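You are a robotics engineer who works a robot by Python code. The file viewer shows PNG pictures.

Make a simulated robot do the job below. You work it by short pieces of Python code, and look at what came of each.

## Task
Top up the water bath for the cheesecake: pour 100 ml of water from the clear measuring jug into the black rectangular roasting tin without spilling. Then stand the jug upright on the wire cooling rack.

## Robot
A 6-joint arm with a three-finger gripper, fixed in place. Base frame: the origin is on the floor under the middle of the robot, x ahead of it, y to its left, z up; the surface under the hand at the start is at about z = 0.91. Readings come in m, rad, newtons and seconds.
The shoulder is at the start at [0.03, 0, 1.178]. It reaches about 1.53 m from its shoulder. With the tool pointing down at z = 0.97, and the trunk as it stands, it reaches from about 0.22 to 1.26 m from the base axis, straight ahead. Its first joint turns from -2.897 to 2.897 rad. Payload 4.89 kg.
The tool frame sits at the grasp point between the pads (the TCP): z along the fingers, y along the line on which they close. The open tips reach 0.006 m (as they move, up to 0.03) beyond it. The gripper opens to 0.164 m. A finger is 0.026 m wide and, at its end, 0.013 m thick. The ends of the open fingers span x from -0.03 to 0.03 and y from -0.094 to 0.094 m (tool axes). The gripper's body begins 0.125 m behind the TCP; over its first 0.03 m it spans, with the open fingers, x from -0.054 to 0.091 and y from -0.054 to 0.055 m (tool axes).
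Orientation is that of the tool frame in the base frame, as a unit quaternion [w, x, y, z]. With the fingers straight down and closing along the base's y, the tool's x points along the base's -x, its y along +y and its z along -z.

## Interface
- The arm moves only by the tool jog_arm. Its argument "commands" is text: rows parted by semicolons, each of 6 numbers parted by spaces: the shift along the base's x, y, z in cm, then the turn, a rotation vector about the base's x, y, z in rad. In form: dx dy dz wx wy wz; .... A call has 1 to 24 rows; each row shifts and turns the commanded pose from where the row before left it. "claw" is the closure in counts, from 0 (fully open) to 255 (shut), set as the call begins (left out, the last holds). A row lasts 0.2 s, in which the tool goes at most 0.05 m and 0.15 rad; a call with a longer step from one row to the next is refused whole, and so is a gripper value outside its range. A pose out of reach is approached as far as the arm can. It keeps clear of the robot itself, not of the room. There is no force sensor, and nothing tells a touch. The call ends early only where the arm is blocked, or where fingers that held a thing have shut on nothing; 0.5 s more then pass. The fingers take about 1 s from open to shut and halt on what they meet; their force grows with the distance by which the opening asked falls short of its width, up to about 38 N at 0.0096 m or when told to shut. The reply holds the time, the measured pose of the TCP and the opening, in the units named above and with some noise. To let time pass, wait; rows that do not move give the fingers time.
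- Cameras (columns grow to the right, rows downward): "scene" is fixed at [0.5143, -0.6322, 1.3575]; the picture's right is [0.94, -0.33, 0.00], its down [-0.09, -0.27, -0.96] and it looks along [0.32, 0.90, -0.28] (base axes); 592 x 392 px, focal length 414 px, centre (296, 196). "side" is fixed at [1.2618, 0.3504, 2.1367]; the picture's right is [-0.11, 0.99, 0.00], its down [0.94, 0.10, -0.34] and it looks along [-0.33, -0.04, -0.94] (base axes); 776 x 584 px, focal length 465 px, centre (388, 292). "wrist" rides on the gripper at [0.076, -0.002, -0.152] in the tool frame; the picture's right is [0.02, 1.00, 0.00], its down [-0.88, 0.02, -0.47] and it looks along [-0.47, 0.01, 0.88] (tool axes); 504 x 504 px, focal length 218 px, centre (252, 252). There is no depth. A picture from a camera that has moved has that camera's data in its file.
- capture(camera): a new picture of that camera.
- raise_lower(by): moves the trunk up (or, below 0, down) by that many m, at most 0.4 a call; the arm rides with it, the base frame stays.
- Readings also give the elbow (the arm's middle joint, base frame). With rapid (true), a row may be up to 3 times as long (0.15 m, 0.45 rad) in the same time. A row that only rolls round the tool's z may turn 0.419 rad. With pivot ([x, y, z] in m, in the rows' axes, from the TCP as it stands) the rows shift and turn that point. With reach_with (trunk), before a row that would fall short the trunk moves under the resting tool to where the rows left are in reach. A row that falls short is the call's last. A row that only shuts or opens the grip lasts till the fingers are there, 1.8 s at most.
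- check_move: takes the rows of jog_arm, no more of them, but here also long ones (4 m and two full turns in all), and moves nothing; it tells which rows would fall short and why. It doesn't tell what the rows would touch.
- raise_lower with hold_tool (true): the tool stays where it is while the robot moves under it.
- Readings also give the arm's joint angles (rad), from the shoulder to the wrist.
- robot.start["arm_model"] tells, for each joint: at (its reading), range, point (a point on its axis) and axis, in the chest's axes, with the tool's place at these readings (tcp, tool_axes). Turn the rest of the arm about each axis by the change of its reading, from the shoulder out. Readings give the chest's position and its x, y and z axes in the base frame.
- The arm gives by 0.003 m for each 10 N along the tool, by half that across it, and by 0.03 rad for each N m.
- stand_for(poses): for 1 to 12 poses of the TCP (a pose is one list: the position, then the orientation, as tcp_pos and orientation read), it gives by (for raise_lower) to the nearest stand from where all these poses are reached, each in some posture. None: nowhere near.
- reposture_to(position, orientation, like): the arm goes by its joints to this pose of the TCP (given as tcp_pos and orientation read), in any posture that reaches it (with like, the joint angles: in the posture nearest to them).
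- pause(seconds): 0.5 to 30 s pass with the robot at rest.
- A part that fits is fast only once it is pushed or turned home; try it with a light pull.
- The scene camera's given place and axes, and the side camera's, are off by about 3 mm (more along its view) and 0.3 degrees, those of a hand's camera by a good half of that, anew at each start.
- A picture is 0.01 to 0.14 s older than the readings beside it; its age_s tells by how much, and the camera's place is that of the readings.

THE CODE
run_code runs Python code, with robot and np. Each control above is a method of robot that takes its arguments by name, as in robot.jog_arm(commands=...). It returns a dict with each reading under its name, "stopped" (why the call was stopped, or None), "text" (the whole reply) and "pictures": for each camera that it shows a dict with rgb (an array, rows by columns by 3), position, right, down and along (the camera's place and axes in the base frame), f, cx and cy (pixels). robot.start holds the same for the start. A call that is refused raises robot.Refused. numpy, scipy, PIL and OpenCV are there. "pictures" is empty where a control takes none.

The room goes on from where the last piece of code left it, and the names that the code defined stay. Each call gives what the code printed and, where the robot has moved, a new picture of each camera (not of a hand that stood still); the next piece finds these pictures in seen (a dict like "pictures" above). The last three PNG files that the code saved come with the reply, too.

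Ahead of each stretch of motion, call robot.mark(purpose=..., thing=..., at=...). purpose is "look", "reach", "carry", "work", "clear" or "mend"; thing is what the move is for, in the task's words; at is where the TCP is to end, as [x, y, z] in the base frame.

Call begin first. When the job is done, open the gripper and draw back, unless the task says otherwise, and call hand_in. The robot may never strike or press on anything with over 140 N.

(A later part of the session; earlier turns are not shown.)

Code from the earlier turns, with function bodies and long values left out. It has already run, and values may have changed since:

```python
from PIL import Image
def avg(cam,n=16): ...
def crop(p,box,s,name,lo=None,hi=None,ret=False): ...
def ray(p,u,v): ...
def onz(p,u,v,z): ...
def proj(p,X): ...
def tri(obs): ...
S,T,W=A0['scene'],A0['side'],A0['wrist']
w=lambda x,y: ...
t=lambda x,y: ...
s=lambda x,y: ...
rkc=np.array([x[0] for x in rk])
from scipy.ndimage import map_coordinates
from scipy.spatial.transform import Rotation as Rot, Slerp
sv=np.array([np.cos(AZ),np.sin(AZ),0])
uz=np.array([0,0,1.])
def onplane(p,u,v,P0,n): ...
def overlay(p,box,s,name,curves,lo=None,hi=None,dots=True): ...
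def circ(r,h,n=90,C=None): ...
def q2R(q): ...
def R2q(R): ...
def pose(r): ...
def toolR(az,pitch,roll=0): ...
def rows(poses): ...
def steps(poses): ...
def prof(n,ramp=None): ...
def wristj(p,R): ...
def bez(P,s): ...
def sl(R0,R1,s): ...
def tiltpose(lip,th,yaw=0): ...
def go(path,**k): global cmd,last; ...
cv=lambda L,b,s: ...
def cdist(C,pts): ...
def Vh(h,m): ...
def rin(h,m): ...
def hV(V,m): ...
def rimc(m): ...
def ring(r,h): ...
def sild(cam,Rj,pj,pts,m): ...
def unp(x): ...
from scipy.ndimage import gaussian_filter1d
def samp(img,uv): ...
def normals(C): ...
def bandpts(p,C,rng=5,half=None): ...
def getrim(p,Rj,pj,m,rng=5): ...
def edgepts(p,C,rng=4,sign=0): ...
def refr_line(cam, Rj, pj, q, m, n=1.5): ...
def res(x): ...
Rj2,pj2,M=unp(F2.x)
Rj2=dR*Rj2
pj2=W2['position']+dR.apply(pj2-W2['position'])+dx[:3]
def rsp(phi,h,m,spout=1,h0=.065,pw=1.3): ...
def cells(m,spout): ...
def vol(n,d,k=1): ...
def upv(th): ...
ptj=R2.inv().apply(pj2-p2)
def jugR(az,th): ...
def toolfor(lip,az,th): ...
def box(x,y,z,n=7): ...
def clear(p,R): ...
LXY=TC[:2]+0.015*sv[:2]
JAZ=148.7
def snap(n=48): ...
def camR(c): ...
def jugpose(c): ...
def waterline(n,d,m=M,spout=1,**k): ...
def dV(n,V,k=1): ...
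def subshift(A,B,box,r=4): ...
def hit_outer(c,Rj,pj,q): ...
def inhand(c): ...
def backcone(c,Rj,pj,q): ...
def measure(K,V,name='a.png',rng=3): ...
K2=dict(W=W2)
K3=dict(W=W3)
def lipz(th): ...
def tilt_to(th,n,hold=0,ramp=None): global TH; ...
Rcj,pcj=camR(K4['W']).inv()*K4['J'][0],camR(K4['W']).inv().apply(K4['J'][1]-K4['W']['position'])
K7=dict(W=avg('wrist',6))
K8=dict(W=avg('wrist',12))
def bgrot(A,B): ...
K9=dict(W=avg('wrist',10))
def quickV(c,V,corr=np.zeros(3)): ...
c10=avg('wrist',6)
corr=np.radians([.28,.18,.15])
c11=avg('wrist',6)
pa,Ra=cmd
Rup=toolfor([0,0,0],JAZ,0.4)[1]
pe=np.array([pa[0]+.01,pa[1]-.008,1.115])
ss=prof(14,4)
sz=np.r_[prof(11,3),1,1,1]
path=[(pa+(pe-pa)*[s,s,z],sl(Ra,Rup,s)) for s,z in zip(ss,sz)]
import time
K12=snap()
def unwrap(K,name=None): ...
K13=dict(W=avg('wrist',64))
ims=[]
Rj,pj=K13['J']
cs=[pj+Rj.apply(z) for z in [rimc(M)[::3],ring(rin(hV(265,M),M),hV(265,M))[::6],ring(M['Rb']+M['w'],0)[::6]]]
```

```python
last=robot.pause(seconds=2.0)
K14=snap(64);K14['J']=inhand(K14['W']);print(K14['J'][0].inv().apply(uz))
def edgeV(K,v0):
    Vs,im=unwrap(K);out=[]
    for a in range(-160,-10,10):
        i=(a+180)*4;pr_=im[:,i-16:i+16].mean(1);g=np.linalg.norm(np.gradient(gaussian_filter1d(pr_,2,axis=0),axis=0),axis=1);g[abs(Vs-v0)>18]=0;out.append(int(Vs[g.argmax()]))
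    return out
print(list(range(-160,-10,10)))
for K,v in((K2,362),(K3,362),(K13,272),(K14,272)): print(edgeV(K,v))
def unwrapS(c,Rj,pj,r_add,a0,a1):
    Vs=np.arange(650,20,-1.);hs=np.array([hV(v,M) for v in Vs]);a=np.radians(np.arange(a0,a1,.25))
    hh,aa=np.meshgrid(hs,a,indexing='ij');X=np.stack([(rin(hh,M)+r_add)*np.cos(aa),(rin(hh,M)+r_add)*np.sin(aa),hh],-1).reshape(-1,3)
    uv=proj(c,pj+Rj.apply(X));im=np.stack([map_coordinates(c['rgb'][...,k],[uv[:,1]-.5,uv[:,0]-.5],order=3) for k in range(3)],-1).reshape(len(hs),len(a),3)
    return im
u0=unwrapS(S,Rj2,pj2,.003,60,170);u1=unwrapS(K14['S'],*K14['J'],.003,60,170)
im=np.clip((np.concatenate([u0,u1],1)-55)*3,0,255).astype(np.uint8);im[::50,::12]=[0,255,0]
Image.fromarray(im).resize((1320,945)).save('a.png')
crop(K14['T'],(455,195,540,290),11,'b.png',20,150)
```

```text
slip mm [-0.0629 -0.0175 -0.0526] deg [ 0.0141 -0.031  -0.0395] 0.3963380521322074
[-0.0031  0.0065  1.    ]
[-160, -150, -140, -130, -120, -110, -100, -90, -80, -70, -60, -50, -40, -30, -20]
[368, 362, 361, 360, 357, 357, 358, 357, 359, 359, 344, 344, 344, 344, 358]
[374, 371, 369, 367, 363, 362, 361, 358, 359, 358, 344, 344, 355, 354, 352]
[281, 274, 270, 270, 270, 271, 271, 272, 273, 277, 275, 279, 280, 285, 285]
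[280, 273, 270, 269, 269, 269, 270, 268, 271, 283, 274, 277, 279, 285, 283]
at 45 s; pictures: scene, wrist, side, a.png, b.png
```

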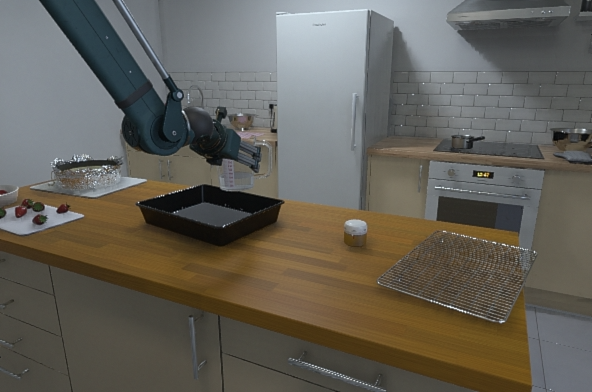

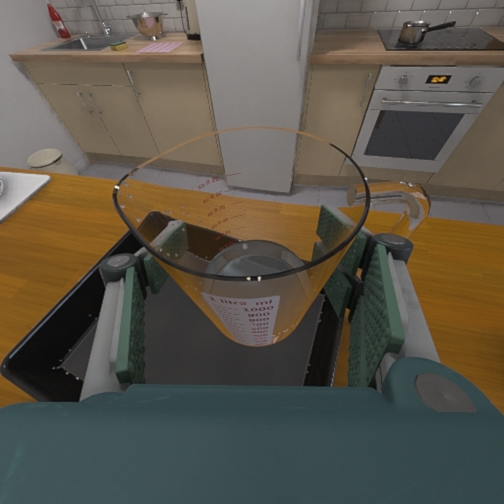

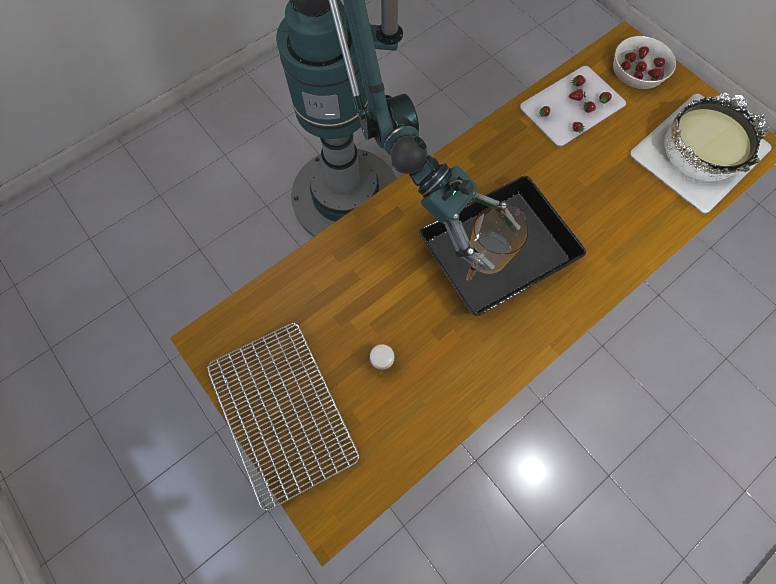

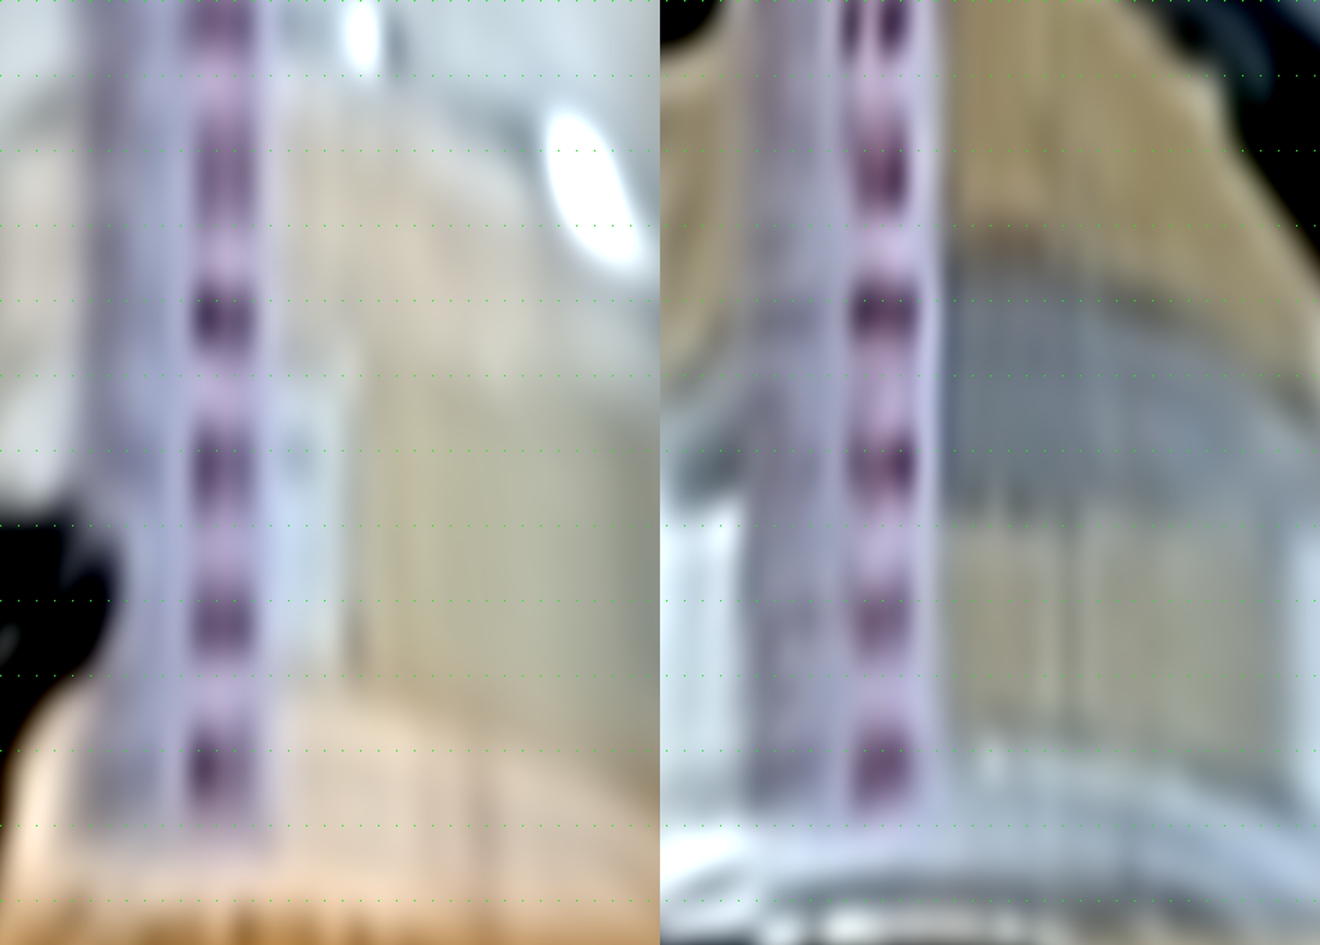

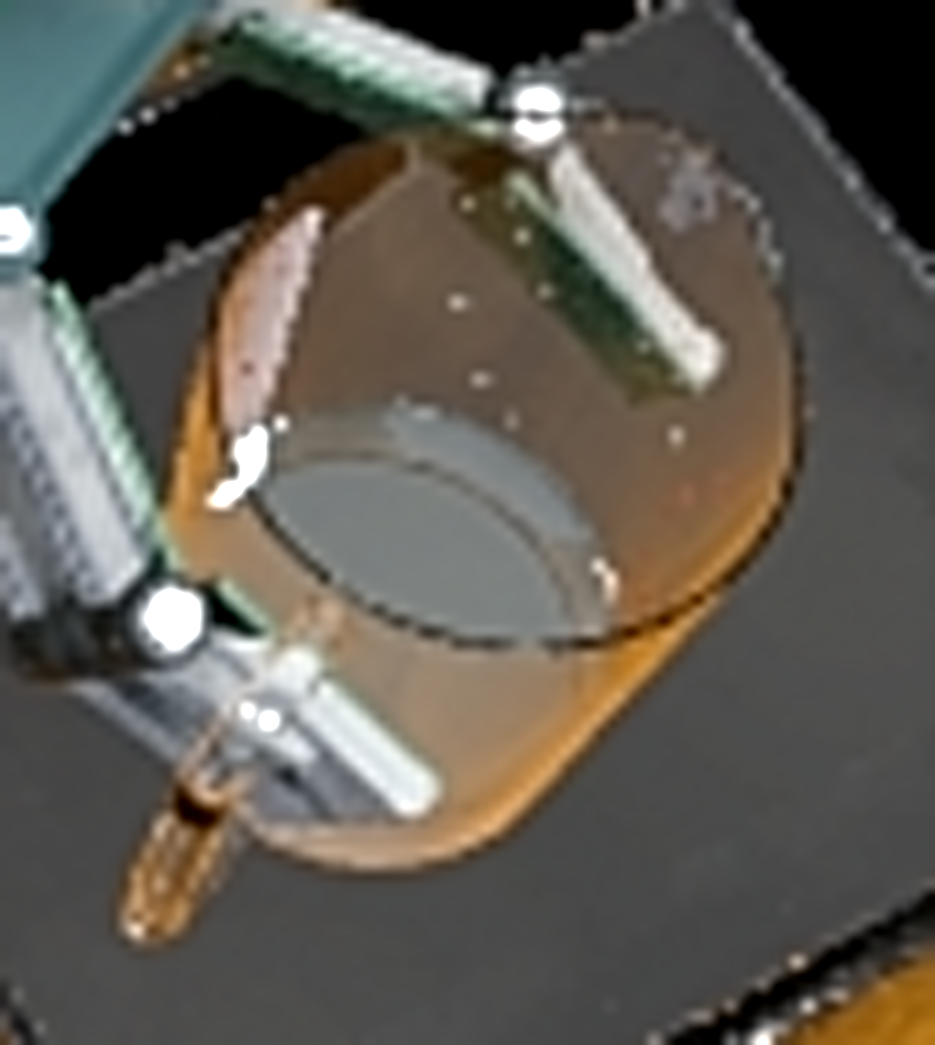

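```python
def makegauge(th,V0=205,V1=275):
    n=upv(th);Vs=np.arange(V0,V1,.5);vv=np.linspace(V0,V1,5);ds=np.polyval(np.polyfit(vv,[dV(n,v,0) for v in vv],2),Vs)
    a=np.radians(np.arange(-88,-52,.5));k=(M['Rt']-M['Rb'])/M['H'];g=n[0]*np.cos(a)
    h=(ds[:,None]-M['Rb']*g)/(k*g+n[2]);X=np.stack([rin(h,M)*np.cos(a),rin(h,M)*np.sin(a),h],-1)
    Y=Rcj.apply(X.reshape(-1,3))+pcj;uv=(252+218.5*Y[:,:2]/Y[:,2:]).reshape(len(Vs),len(a),2)
    def gauge(rgb):
        im=samp(rgb[...,0].astype(float),uv);out=[]
        for part in np.array_split(im,4,axis=1):
            out.append(Vs[np.gradient(gaussian_filter1d(part.mean(1),10,mode='nearest')).argmax()])
        return float(np.mean(out))
    return gauge
g0=makegauge(63.2)
print([g0(c['rgb']) for c in(K7['W'],K8['W'],K9['W'],c10,c11)])
for th in(62.9,63.5): print(th,makegauge(th)(c11['rgb']))
g1=makegauge(64.0,195,265)
t0=time.time();g0(c11['rgb']);print(time.time()-t0)
pa,Ra=cmd;pe,Re=toolfor([*LXY,lipz(64.6)],JAZ,64.6)
v=np.r_[np.sin(np.pi/2*(np.arange(3)+.5)/3)**2,np.ones(5),np.cos(np.pi/2*(np.arange(10)+.5)/10.5)**2];ss=np.r_[0,np.cumsum(v)/v.sum()]
path=[(pa+(pe-pa)*[s,s,s**1.4],sl(Ra,Re,s)) for s in ss]
print(steps(path),[clear(*q)['jug'] for q in path],ss*64.2+.4)
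```

```text
[264.375, 258.125, 251.25, 242.625, 237.75]
62.9 237.0
63.5 238.25
0.0010983943939208984
(np.float64(0.004718501821807413), 0.09536181955577548) [0.049, 0.048, 0.046, 0.04, 0.034, 0.028, 0.024, 0.019, 0.015, 0.012, 0.01, 0.008, 0.007, 0.006, 0.006, 0.006, 0.006, 0.006, 0.006] [ 0.4     0.766   3.4979  8.5957 14.0596 19.5234 24.9872 30.4511 35.9149 41.3482 46.5415 51.276  55.3739 58.7137 61.2415 62.9753 64.0039 64.4786
 64.6   ]
at 45 s; pictures: none, as the robot has not moved
```

```python
pup,Rup=cmd;pe,Re=toolfor([*LXY,lipz(64.8)],JAZ,64.8)
path=[(pup+(pe-pup)*[s,s,s**1.4],sl(Rup,Re,s)) for s in ss]
robot.mark(purpose='work',thing='pour the last 11 ml of the 100 ml into the roasting tin',at=pe.tolist())
go(path);TH=64.8
log=[];frames=[]
for i in range(16):
    c=robot.capture(camera='wrist')['pictures']['wrist'];V=g1(c['rgb']);log.append((last['t'],V));frames.append(c)
    if V<=226.8: break
    last=robot.pause(seconds=.5)
print(log)
if V<=228.5:
    pa,Ra=cmd;s_=prof(14,3);sz=np.r_[prof(11,2),1,1,1]
    robot.mark(purpose='work',thing='end the pour: right the measuring jug over the roasting tin',at=pup.tolist())
    go([(pa+(pup-pa)*[s,s,z],sl(Ra,Rup,s)) for s,z in zip(s_,sz)])
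    K15=snap(64);K15['J']=inhand(K15['W']);print(K15['J'][0].inv().apply(uz));print(edgeV(K14,272));print(edgeV(K15,262))
crop(frames[0],(60,140,320,310),4,'a.png',0,180);crop(frames[-1],(60,140,320,310),4,'b.png',0,180)
```

```text
t 49.0 stopped None p [0.7335 0.5705 1.0692] err mm [0.8373 0.6909 1.6421] deg [ 0.1649  0.1822 -0.1896] w 0.1157 [-0.709, 0.646, 0.0, 2.847, -0.379, 0.218, 2.442]
[(49.0, 242.375), (49.6, 229.875), (50.1, 236.375), (50.7, 244.375), (51.2, 234.0), (51.8, 234.75), (52.4, 233.25), (52.9, 232.75), (53.5, 232.0), (54.0, 231.875), (54.6, 231.875), (55.2, 232.5), (55.7, 232.5), (56.3, 233.125), (56.8, 232.125), (57.4, 232.25)]
at 58 s; pictures: scene, wrist, side, a.png, b.png
```

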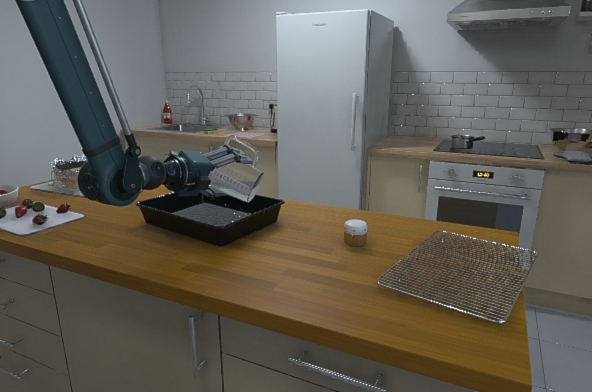

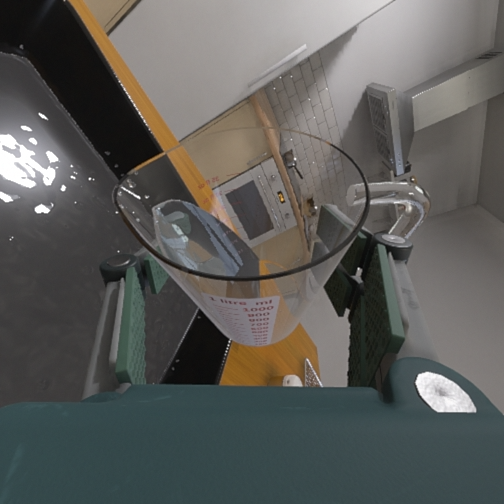

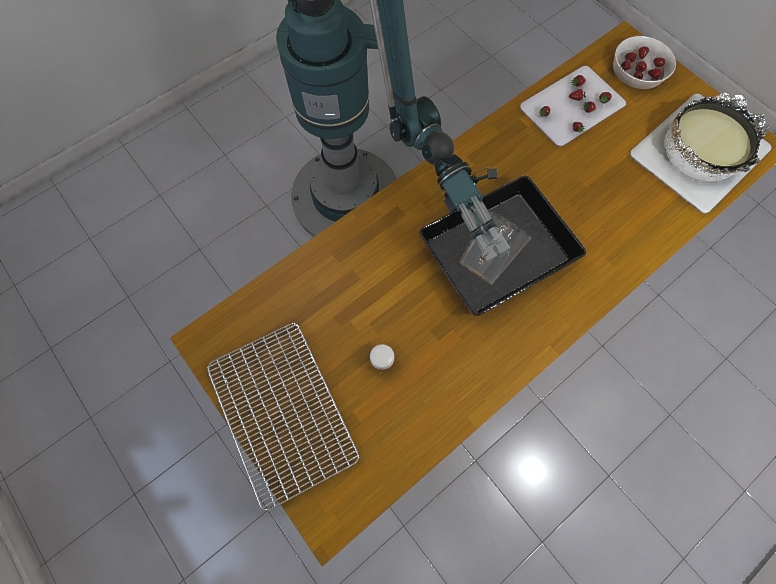

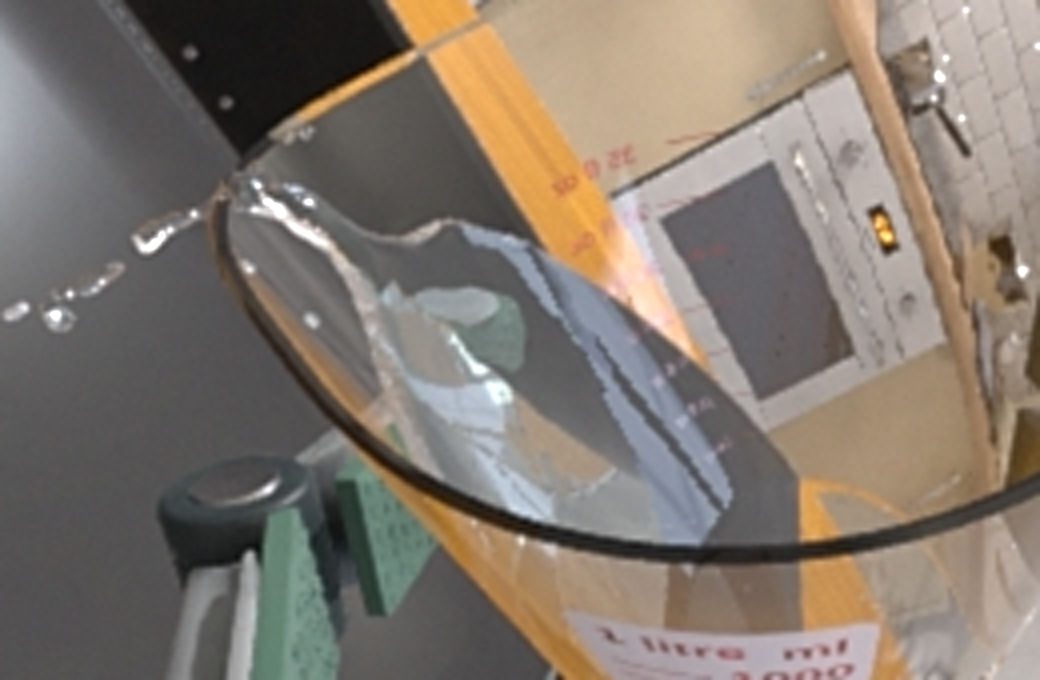

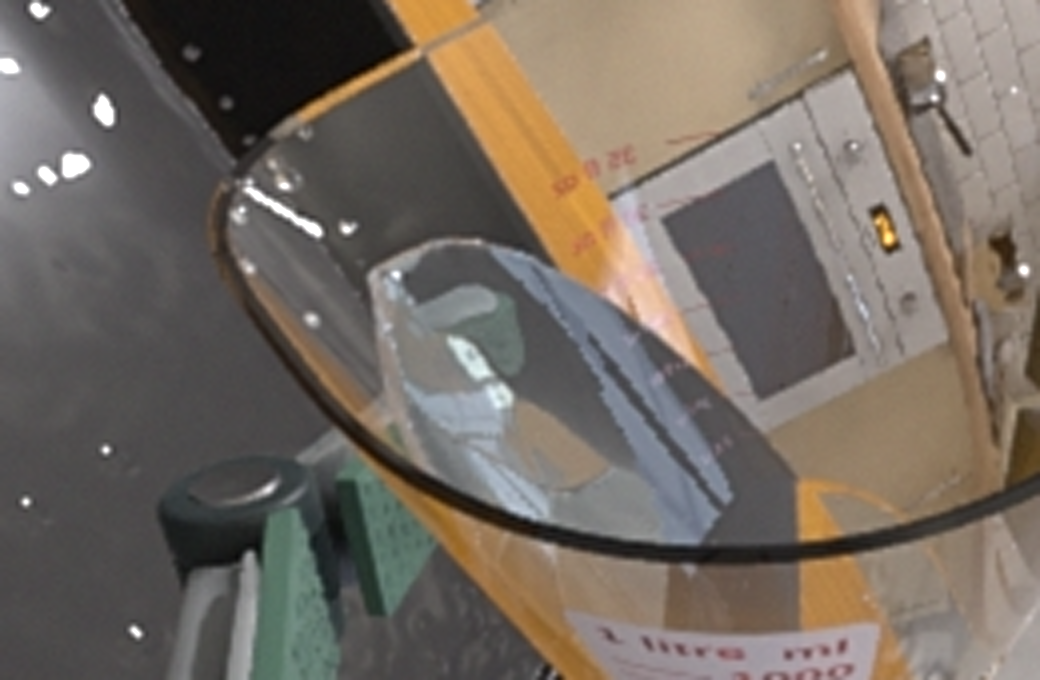

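```python
tilt_to(65.4,3)
log=[];frames=[]
for i in range(9):
    c=robot.capture(camera='wrist')['pictures']['wrist'];V=g1(c['rgb']);log.append((last['t'],V));frames.append(c)
    if i>0 and V<=227.3: break
    if i<8: last=robot.pause(seconds=.5)
print(log)
if V<=229:
    pa,Ra=cmd;s_=prof(14,3);sz=np.r_[prof(11,2),1,1,1]
    robot.mark(purpose='work',thing='end the pour: right the measuring jug over the roasting tin',at=pup.tolist())
    go([(pa+(pup-pa)*[s,s,z],sl(Ra,Rup,s)) for s,z in zip(s_,sz)])
    K15=snap(64);K15['J']=inhand(K15['W']);print(K15['J'][0].inv().apply(uz));print(edgeV(K14,272));print(edgeV(K15,262))
crop(frames[0],(60,140,320,310),4,'a.png',0,180);crop(frames[-1],(60,140,320,310),4,'b.png',0,180)
```

```text
{'f1': 0.011, 'f1t': 0.013, 'f2': 0.12, 'body': 0.038, 'cam': 0.116, 'jug': 0.007}
t 59.1 stopped None p [0.7325 0.5705 1.0682] err mm [0.1849 0.4796 0.8194] deg [-0.0981 -0.0695 -0.0862] w 0.1157 [-0.709, 0.648, 0.0, 2.85, -0.403, 0.215, 2.452]
[(59.1, 233.25), (59.6, 205.125)]
t 62.6 stopped None p [0.7429 0.5617 1.1164] err mm [-0.3241  0.2322  1.4   ] deg [-0.0549  0.0191  0.1457] w 0.1157 [-0.518, 0.475, 0.0, 2.573, 0.812, 0.674, 2.288]
slip mm [-0.0646 -0.0345 -0.147 ] deg [ 0.0113 -0.0877 -0.0944] 0.32687510303616885
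[-0.0006  0.0056  1.    ]
[280, 273, 270, 269, 269, 269, 270, 268, 271, 283, 274, 277, 279, 285, 283]
[264, 280, 253, 250, 248, 247, 246, 246, 246, 280, 254, 254, 256, 262, 262]
at 63 s; pictures: scene, wrist, side, a.png, b.png
```

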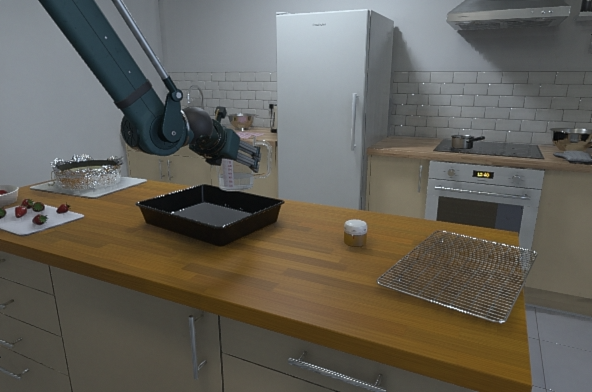

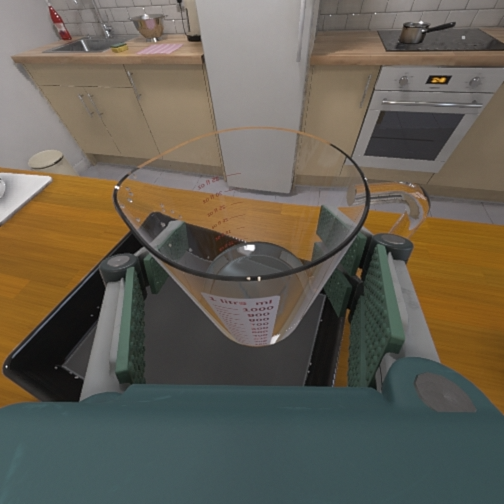

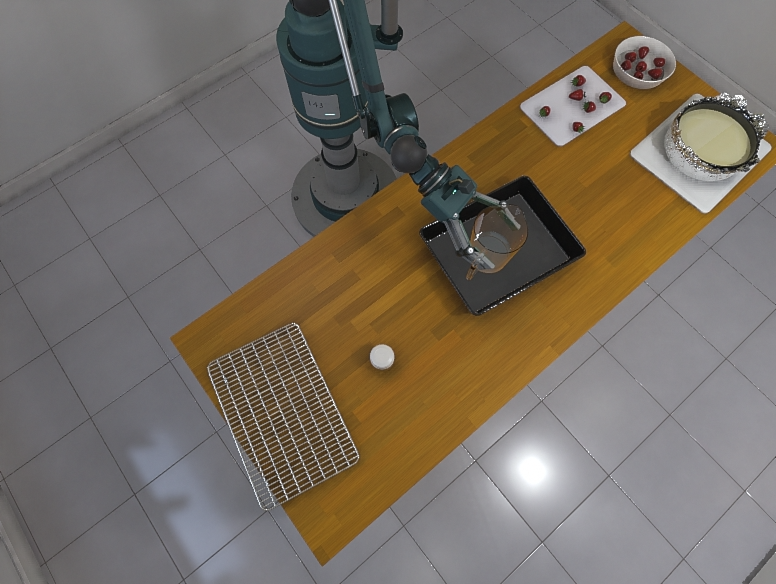

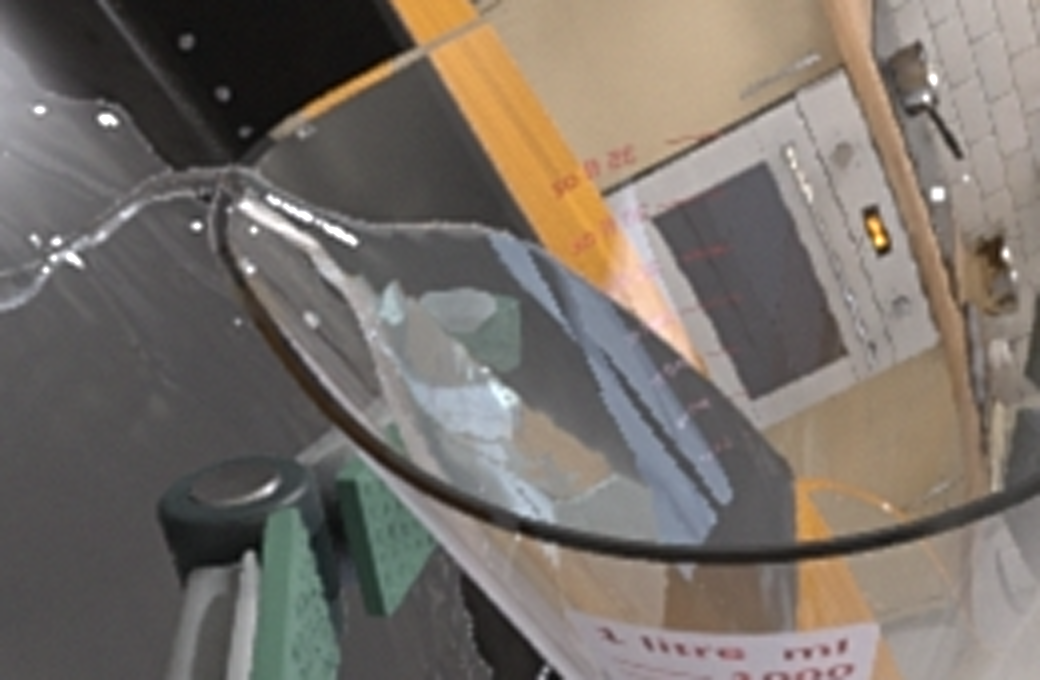

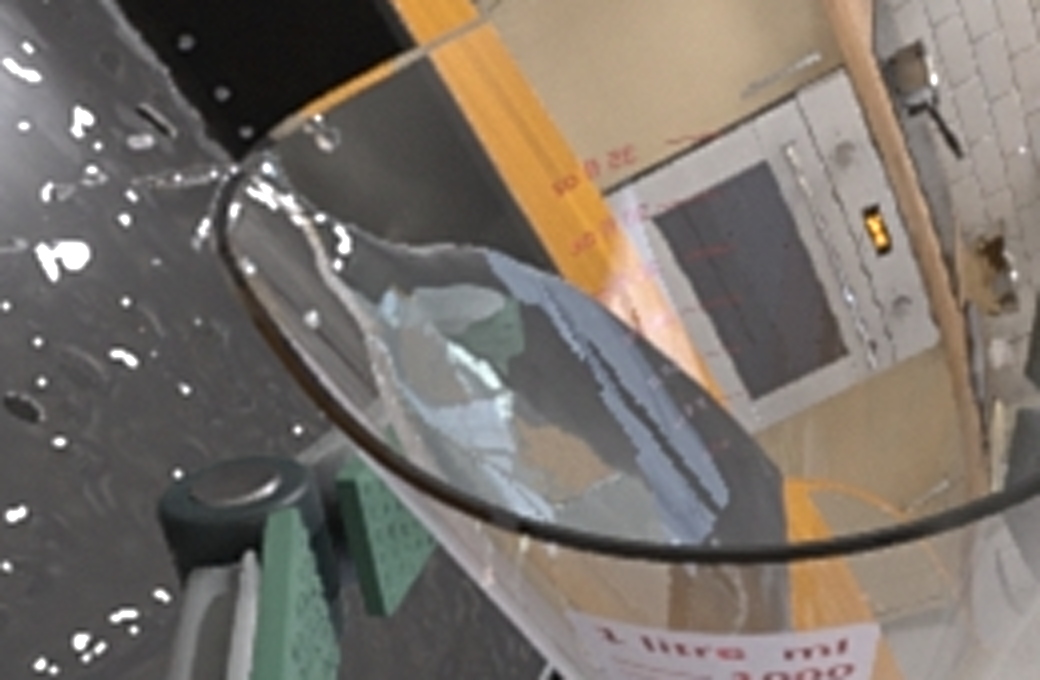

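```python
pa,Ra=cmd
Rp=Rot.from_euler('z',-30,degrees=True)*Rot.from_rotvec(-sv*np.radians(.25))*Ra
RtjN=q2R(K15['r']['orientation']).inv()*K15['J'][0]
print('jug up',(Rp*RtjN).apply(uz),(Ra*RtjN).apply(uz))
off=Rp.apply(ptj);pplace=np.array([1.172-off[0],0.078-off[1],1.012]);pe=pplace+[0,0,.03]
ss=prof(22,7)
path=[(bez([pa,pa+(pe-pa)*[.35,.35,0]+[0,0,.01],pa+(pe-pa)*[.75,.75,0]+[0,0,.015],pe+[0,0,.06],pe],s),sl(Ra,Rp,r)) for s,r in zip(ss,np.r_[prof(19,6),1,1,1])]
print(steps(path),np.array([q[0] for q in path[::3]]),wristj(*path[-1]))
assert 'every row' in robot.check_move(commands=rows(path))['text']
assert np.hypot(*(Rp*RtjN).apply(uz)[:2])<.012
robot.mark(purpose='carry',thing='measuring jug to the wire cooling rack',at=pplace.tolist())
go(path)
K16=snap(48);K16['J']=inhand(K16['W']);print(K16['J'][0].apply(uz),K16['J'][1]);print(edgeV(K16,255))
overlay(K16['W'],(0,0,504,420),2,'a.png',[np.concatenate([np.linspace(rkc[i],rkc[i-1],40) for i in range(4)])],0,200)
crop(K16['S'],(360,150,560,335),5,'b.png',0,180)
```

```text
jug up [0.0001 0.0004 1.    ] [0.0021 0.0041 1.    ]
(np.float64(0.06065043030294651), 0.04027819527246066) [[0.7432 0.5615 1.115 ]
 [0.7596 0.5432 1.1161]
 [0.8461 0.4462 1.1204]
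 [0.9651 0.3128 1.1206]
 [1.0676 0.1979 1.1106]
 [1.1404 0.1163 1.0876]
 [1.1709 0.0821 1.0558]
 [1.1732 0.0795 1.0422]] [ 0.0595  0.8639  0.7109  2.2241  0.9398 -0.0542  1.1679]
Traceback (most recent call last):
  File "code30", line 13, in <module>
    go(path)
    ~~^^^^^^
  File "code8", line 4, in go
    last=robot.jog_arm(commands=rows(path),**k); cmd=path[-1]
Refused: row 6 steps farther than a row can; nothing moved
at 63 s; pictures: scene, wrist, side
```

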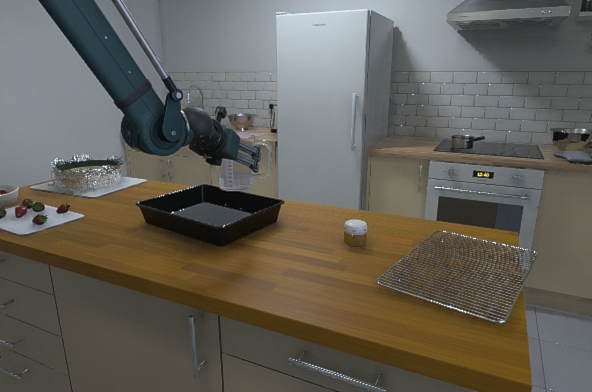

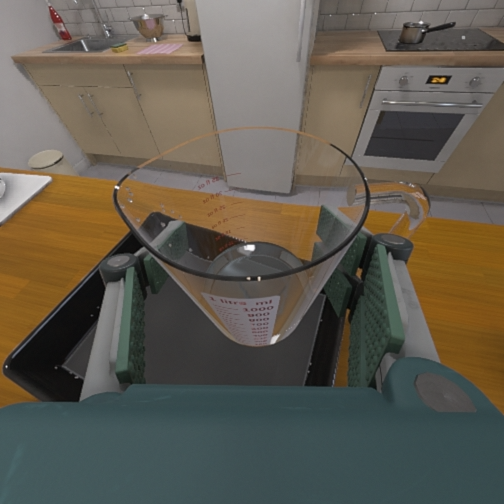

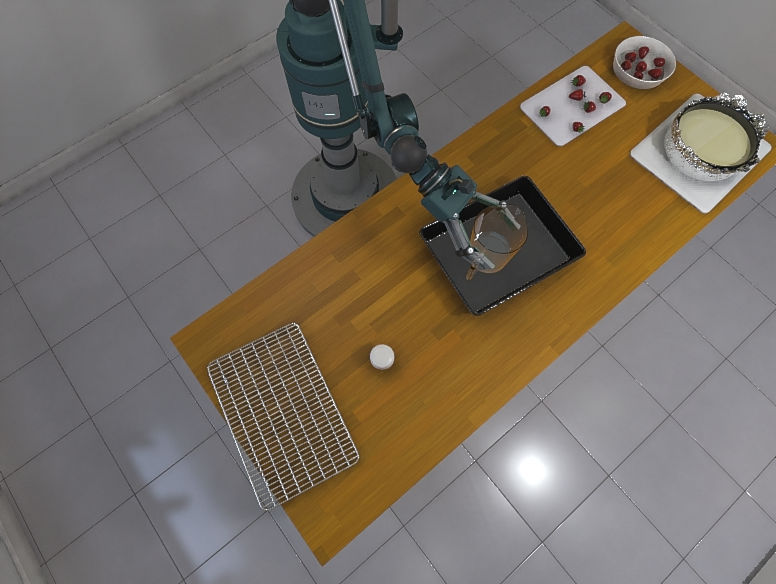

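```python
CP=[pa,pa+(pe-pa)*[.35,.35,0]+[0,0,.01],pa+(pe-pa)*[.75,.75,0]+[0,0,.015],pe+[0,0,.06],pe]
uu=np.linspace(0,1,400);PP=np.array([bez(CP,u) for u in uu]);L=np.r_[0,np.cumsum(np.linalg.norm(np.diff(PP,axis=0),axis=1))]
v=np.r_[np.sin(np.pi/2*(np.arange(7)+.5)/7)**2,np.ones(8),np.cos(np.pi/2*(np.arange(9)+.5)/9.5)**2];ss=np.r_[0,np.cumsum(v)/v.sum()]
path=[(bez(CP,np.interp(s*L[-1],L,uu)),sl(Ra,Rp,s)) for s in ss]
print(steps(path))
robot.mark(purpose='carry',thing='measuring jug to the wire cooling rack',at=pplace.tolist())
go(path)
K16=snap(48);K16['J']=inhand(K16['W']);print(K16['J'][0].apply(uz),K16['J'][1]);print(edgeV(K16,255))
overlay(K16['W'],(0,0,504,420),2,'a.png',[np.concatenate([np.linspace(rkc[i],rkc[i-1],40) for i in range(4)])],0,200)
crop(K16['S'],(360,150,560,335),5,'b.png',0,180)
```

```text
(np.float64(0.04129106241957723), 0.0322225562179684)
t 67.9 stopped None p [1.1757 0.0803 1.0431] err mm [2.5012 0.7583 1.1   ] deg [-0.1413  0.4298 -0.246 ] w 0.1157 [0.058, 0.843, 0.0, 2.395, 0.85, 0.712, 2.239]
slip mm [-0.0303 -0.0255 -0.138 ] deg [ 0.0073 -0.0521 -0.0699] 0.5230189615793939
[0.0064 0.0005 1.    ] [1.1725 0.0783 0.9548]
[265, 244, 237, 271, 261, 273, 266, 267, 270, 259, 260, 247, 258, 251, 239]
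at 68 s; pictures: scene, wrist, side, a.png, b.png
```

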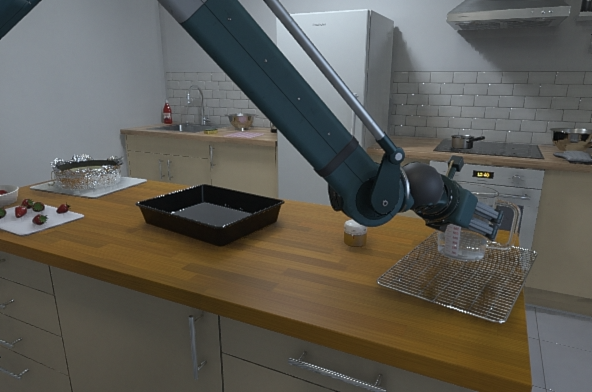

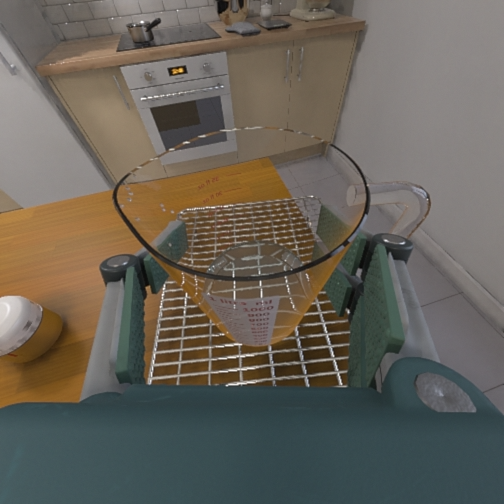

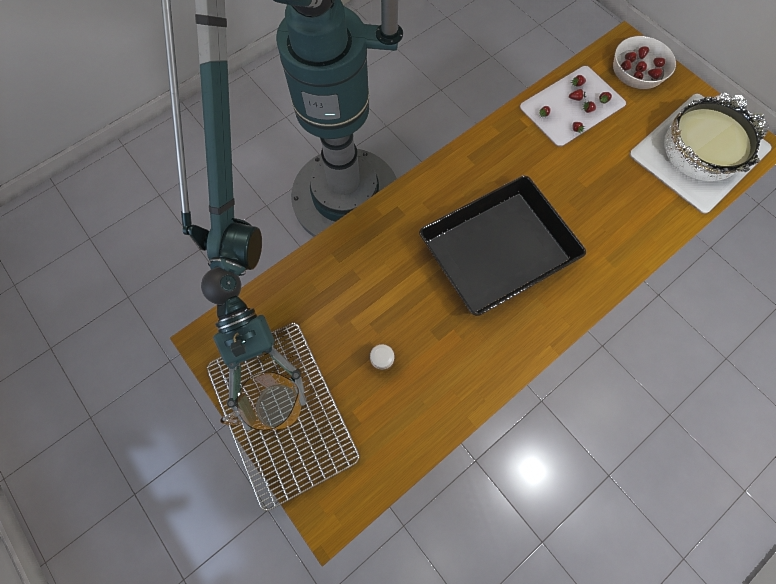

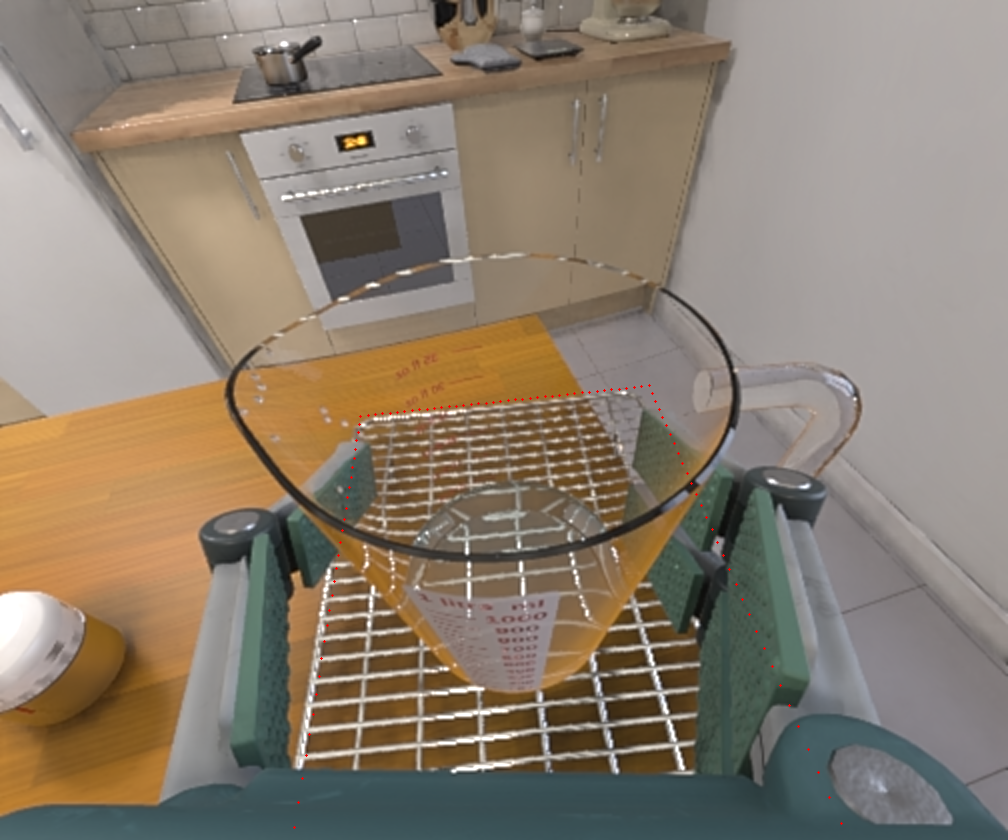

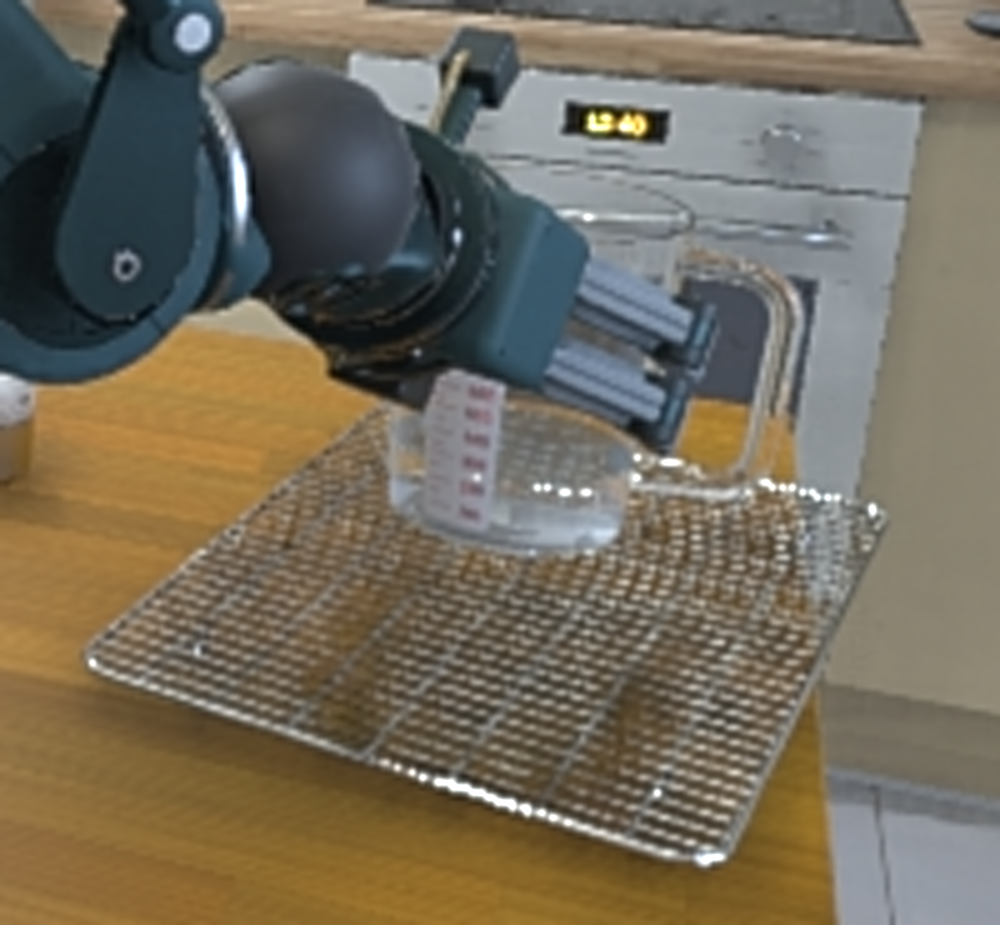

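```python
d1=rkc[3]-rkc[0]+rkc[2]-rkc[1];d1[2]=0;d1/=np.linalg.norm(d1);d2=np.array([d1[1],-d1[0],0]);RC=rkc.mean(0)
from scipy.signal import find_peaks
def wires(c,z,l0,l1):
    a=np.arange(-.15,.15,.0001);l=np.linspace(l0,l1,80);X=RC*[1,1,0]+[0,0,z]+a[:,None,None]*d2+l[None,:,None]*d1
    v=gaussian_filter1d(samp(c['rgb'][...,2],proj(c,X)).mean(1),10);return a[find_peaks(v,prominence=20)[0]]
wt=wires(T,.927,-.16,.16);print(wt,np.diff(wt))
for z in(.92,.925,.93):
    ww=wires(K16['W'],z,-.103,-.075);print(z,ww,np.diff(ww))
Vs,im=unwrap(K16);Vs,im2=unwrap(K15);Vs,im3=unwrap(K14)
im=np.clip(np.concatenate([im3[120:],im2[120:],im[120:]])*1.4,0,255).astype(np.uint8);im[30::50,::12]=[0,255,0]
Image.fromarray(im).resize((1082,900)).save('a.png')
```

```text
[-0.126  -0.0962 -0.0636 -0.031   0.0015  0.0341  0.0667  0.0993  0.13  ] [0.0298 0.0326 0.0326 0.0325 0.0326 0.0326 0.0326 0.0307]
0.92 [0.0311 0.064 ] [0.0329]
0.925 [0.0302 0.0625] [0.0323]
0.93 [0.0293 0.061 ] [0.0317]
at 68 s; pictures: a.png
```

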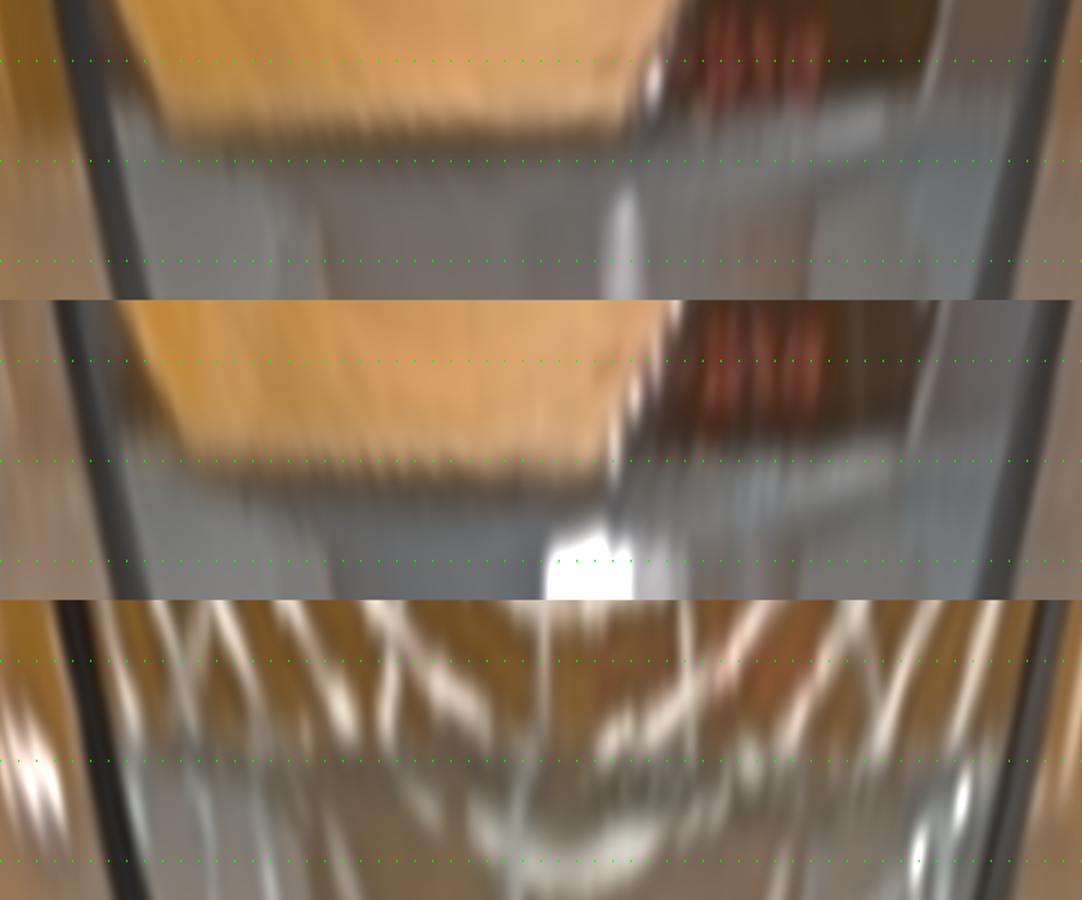

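```python
pa,Ra=cmd;pe=pa-[0,0,.031];Re=Rot.from_rotvec([0,-.003,0])*Ra
ss=[0,.1,.32,.56,.75,.87,.94,.98,1]
robot.mark(purpose='carry',thing='stand the measuring jug on the wire cooling rack',at=pe.tolist())
go([(pa+(pe-pa)*s,sl(Ra,Re,s)) for s in ss])
K17=snap(32);K17['J']=inhand(K17['W']);print(K17['J'][0].apply(uz),K17['J'][1])
def wires(c,z,l0,l1):
    a=np.arange(-.13,.08,.0001);l=np.linspace(l0,l1,80);X=RC*[1,1,0]+[0,0,z]+a[:,None,None]*d2+l[None,:,None]*d1
    v=gaussian_filter1d(samp(c['rgb'][...,2],proj(c,X)).mean(1),10);return a[find_peaks(v,prominence=15)[0]]
for z in(.92,.925):
    ww=wires(K17['W'],z,-.08,-.06);print(z,ww,np.diff(ww))
crop(K17['S'],(360,150,560,335),5,'b.png',0,180)
```

```text
t 69.8 stopped None p [1.1728 0.0803 1.0125] err mm [-0.3988  0.7583  1.5   ] deg [-0.082   0.1243 -0.1429] w 0.1157 [0.056, 0.88, 0.0, 2.438, 0.857, 0.705, 2.231]
slip mm [-0.0102 -0.0126 -0.1098] deg [ 0.0271 -0.0752 -0.0188] 0.401573184387364
[-0.0019  0.0011  1.    ] [1.1715 0.0785 0.9247]
0.92 [-0.1004 -0.0677 -0.0348 -0.0018  0.0313  0.0641] [0.0327 0.0329 0.033  0.0331 0.0328]
0.925 [-0.0985 -0.0666 -0.0343 -0.0021  0.0302  0.0624] [0.0319 0.0323 0.0322 0.0323 0.0322]
at 70 s; pictures: scene, wrist, side, b.png
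```

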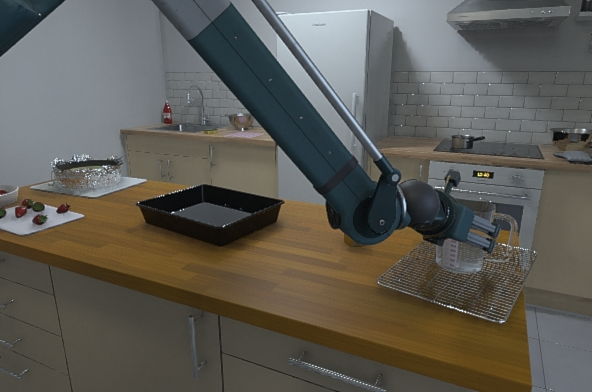

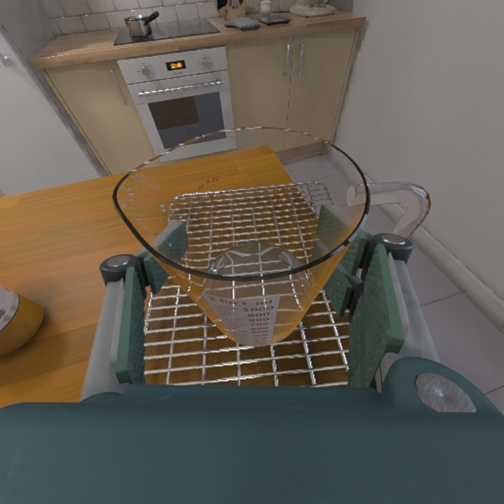

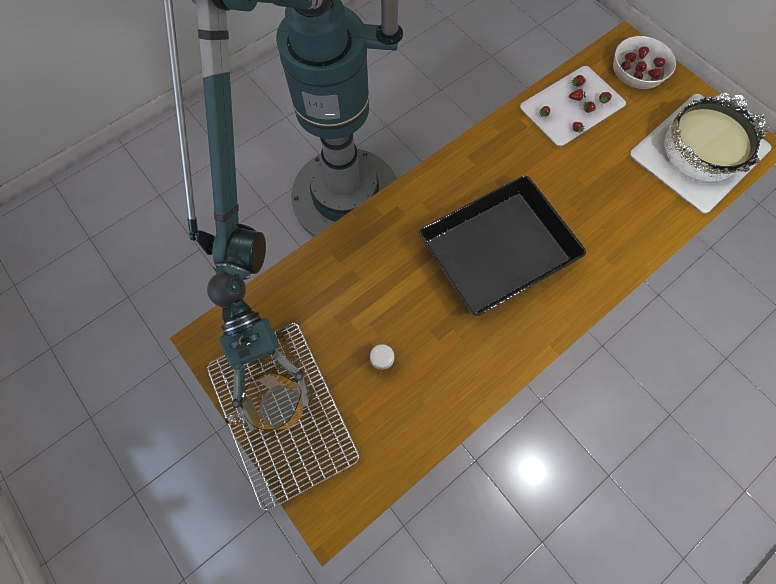

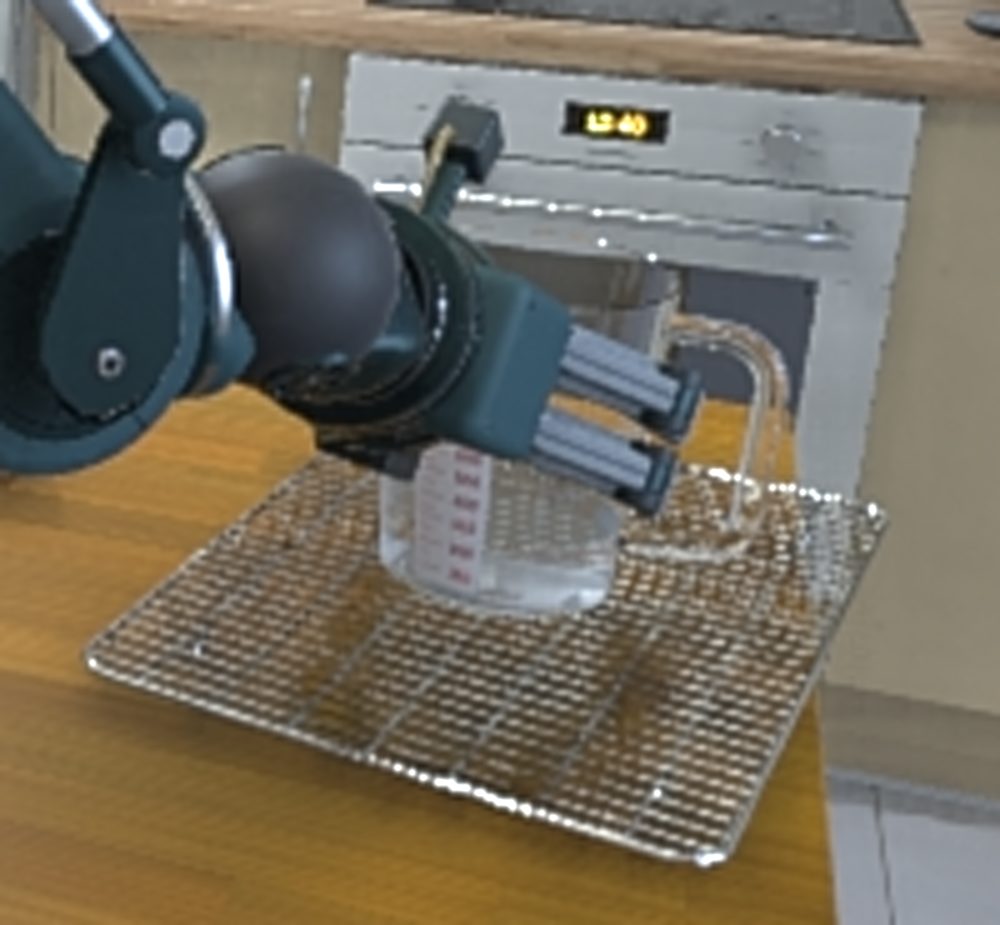

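```python
pa,Ra=cmd;pe=pa-0.17*Ra.as_matrix()[:,2]+[0,0,.03]
robot.mark(purpose='clear',thing='measuring jug on the wire cooling rack',at=pe.tolist())
go([cmd,cmd],claw=40)
K18=snap(24);K18['J']=inhand(K18['W']);print(K18['J'][0].apply(uz),K18['J'][1])
```

```text
t 70.6 stopped None p [1.173  0.0804 1.0124] err mm [-0.1988  0.8583  1.4   ] deg [-0.2156  0.2563 -0.2049] w 0.1385 [0.056, 0.88, 0.0, 2.436, 0.855, 0.707, 2.232]
slip mm [-0.2348  0.0352 -0.1091] deg [ 0.0069 -0.1506 -0.0237] 0.4473123160530696
[ 0.0017 -0.0008  1.    ] [1.1711 0.0793 0.9246]
at 71 s; pictures: scene, wrist, side
```

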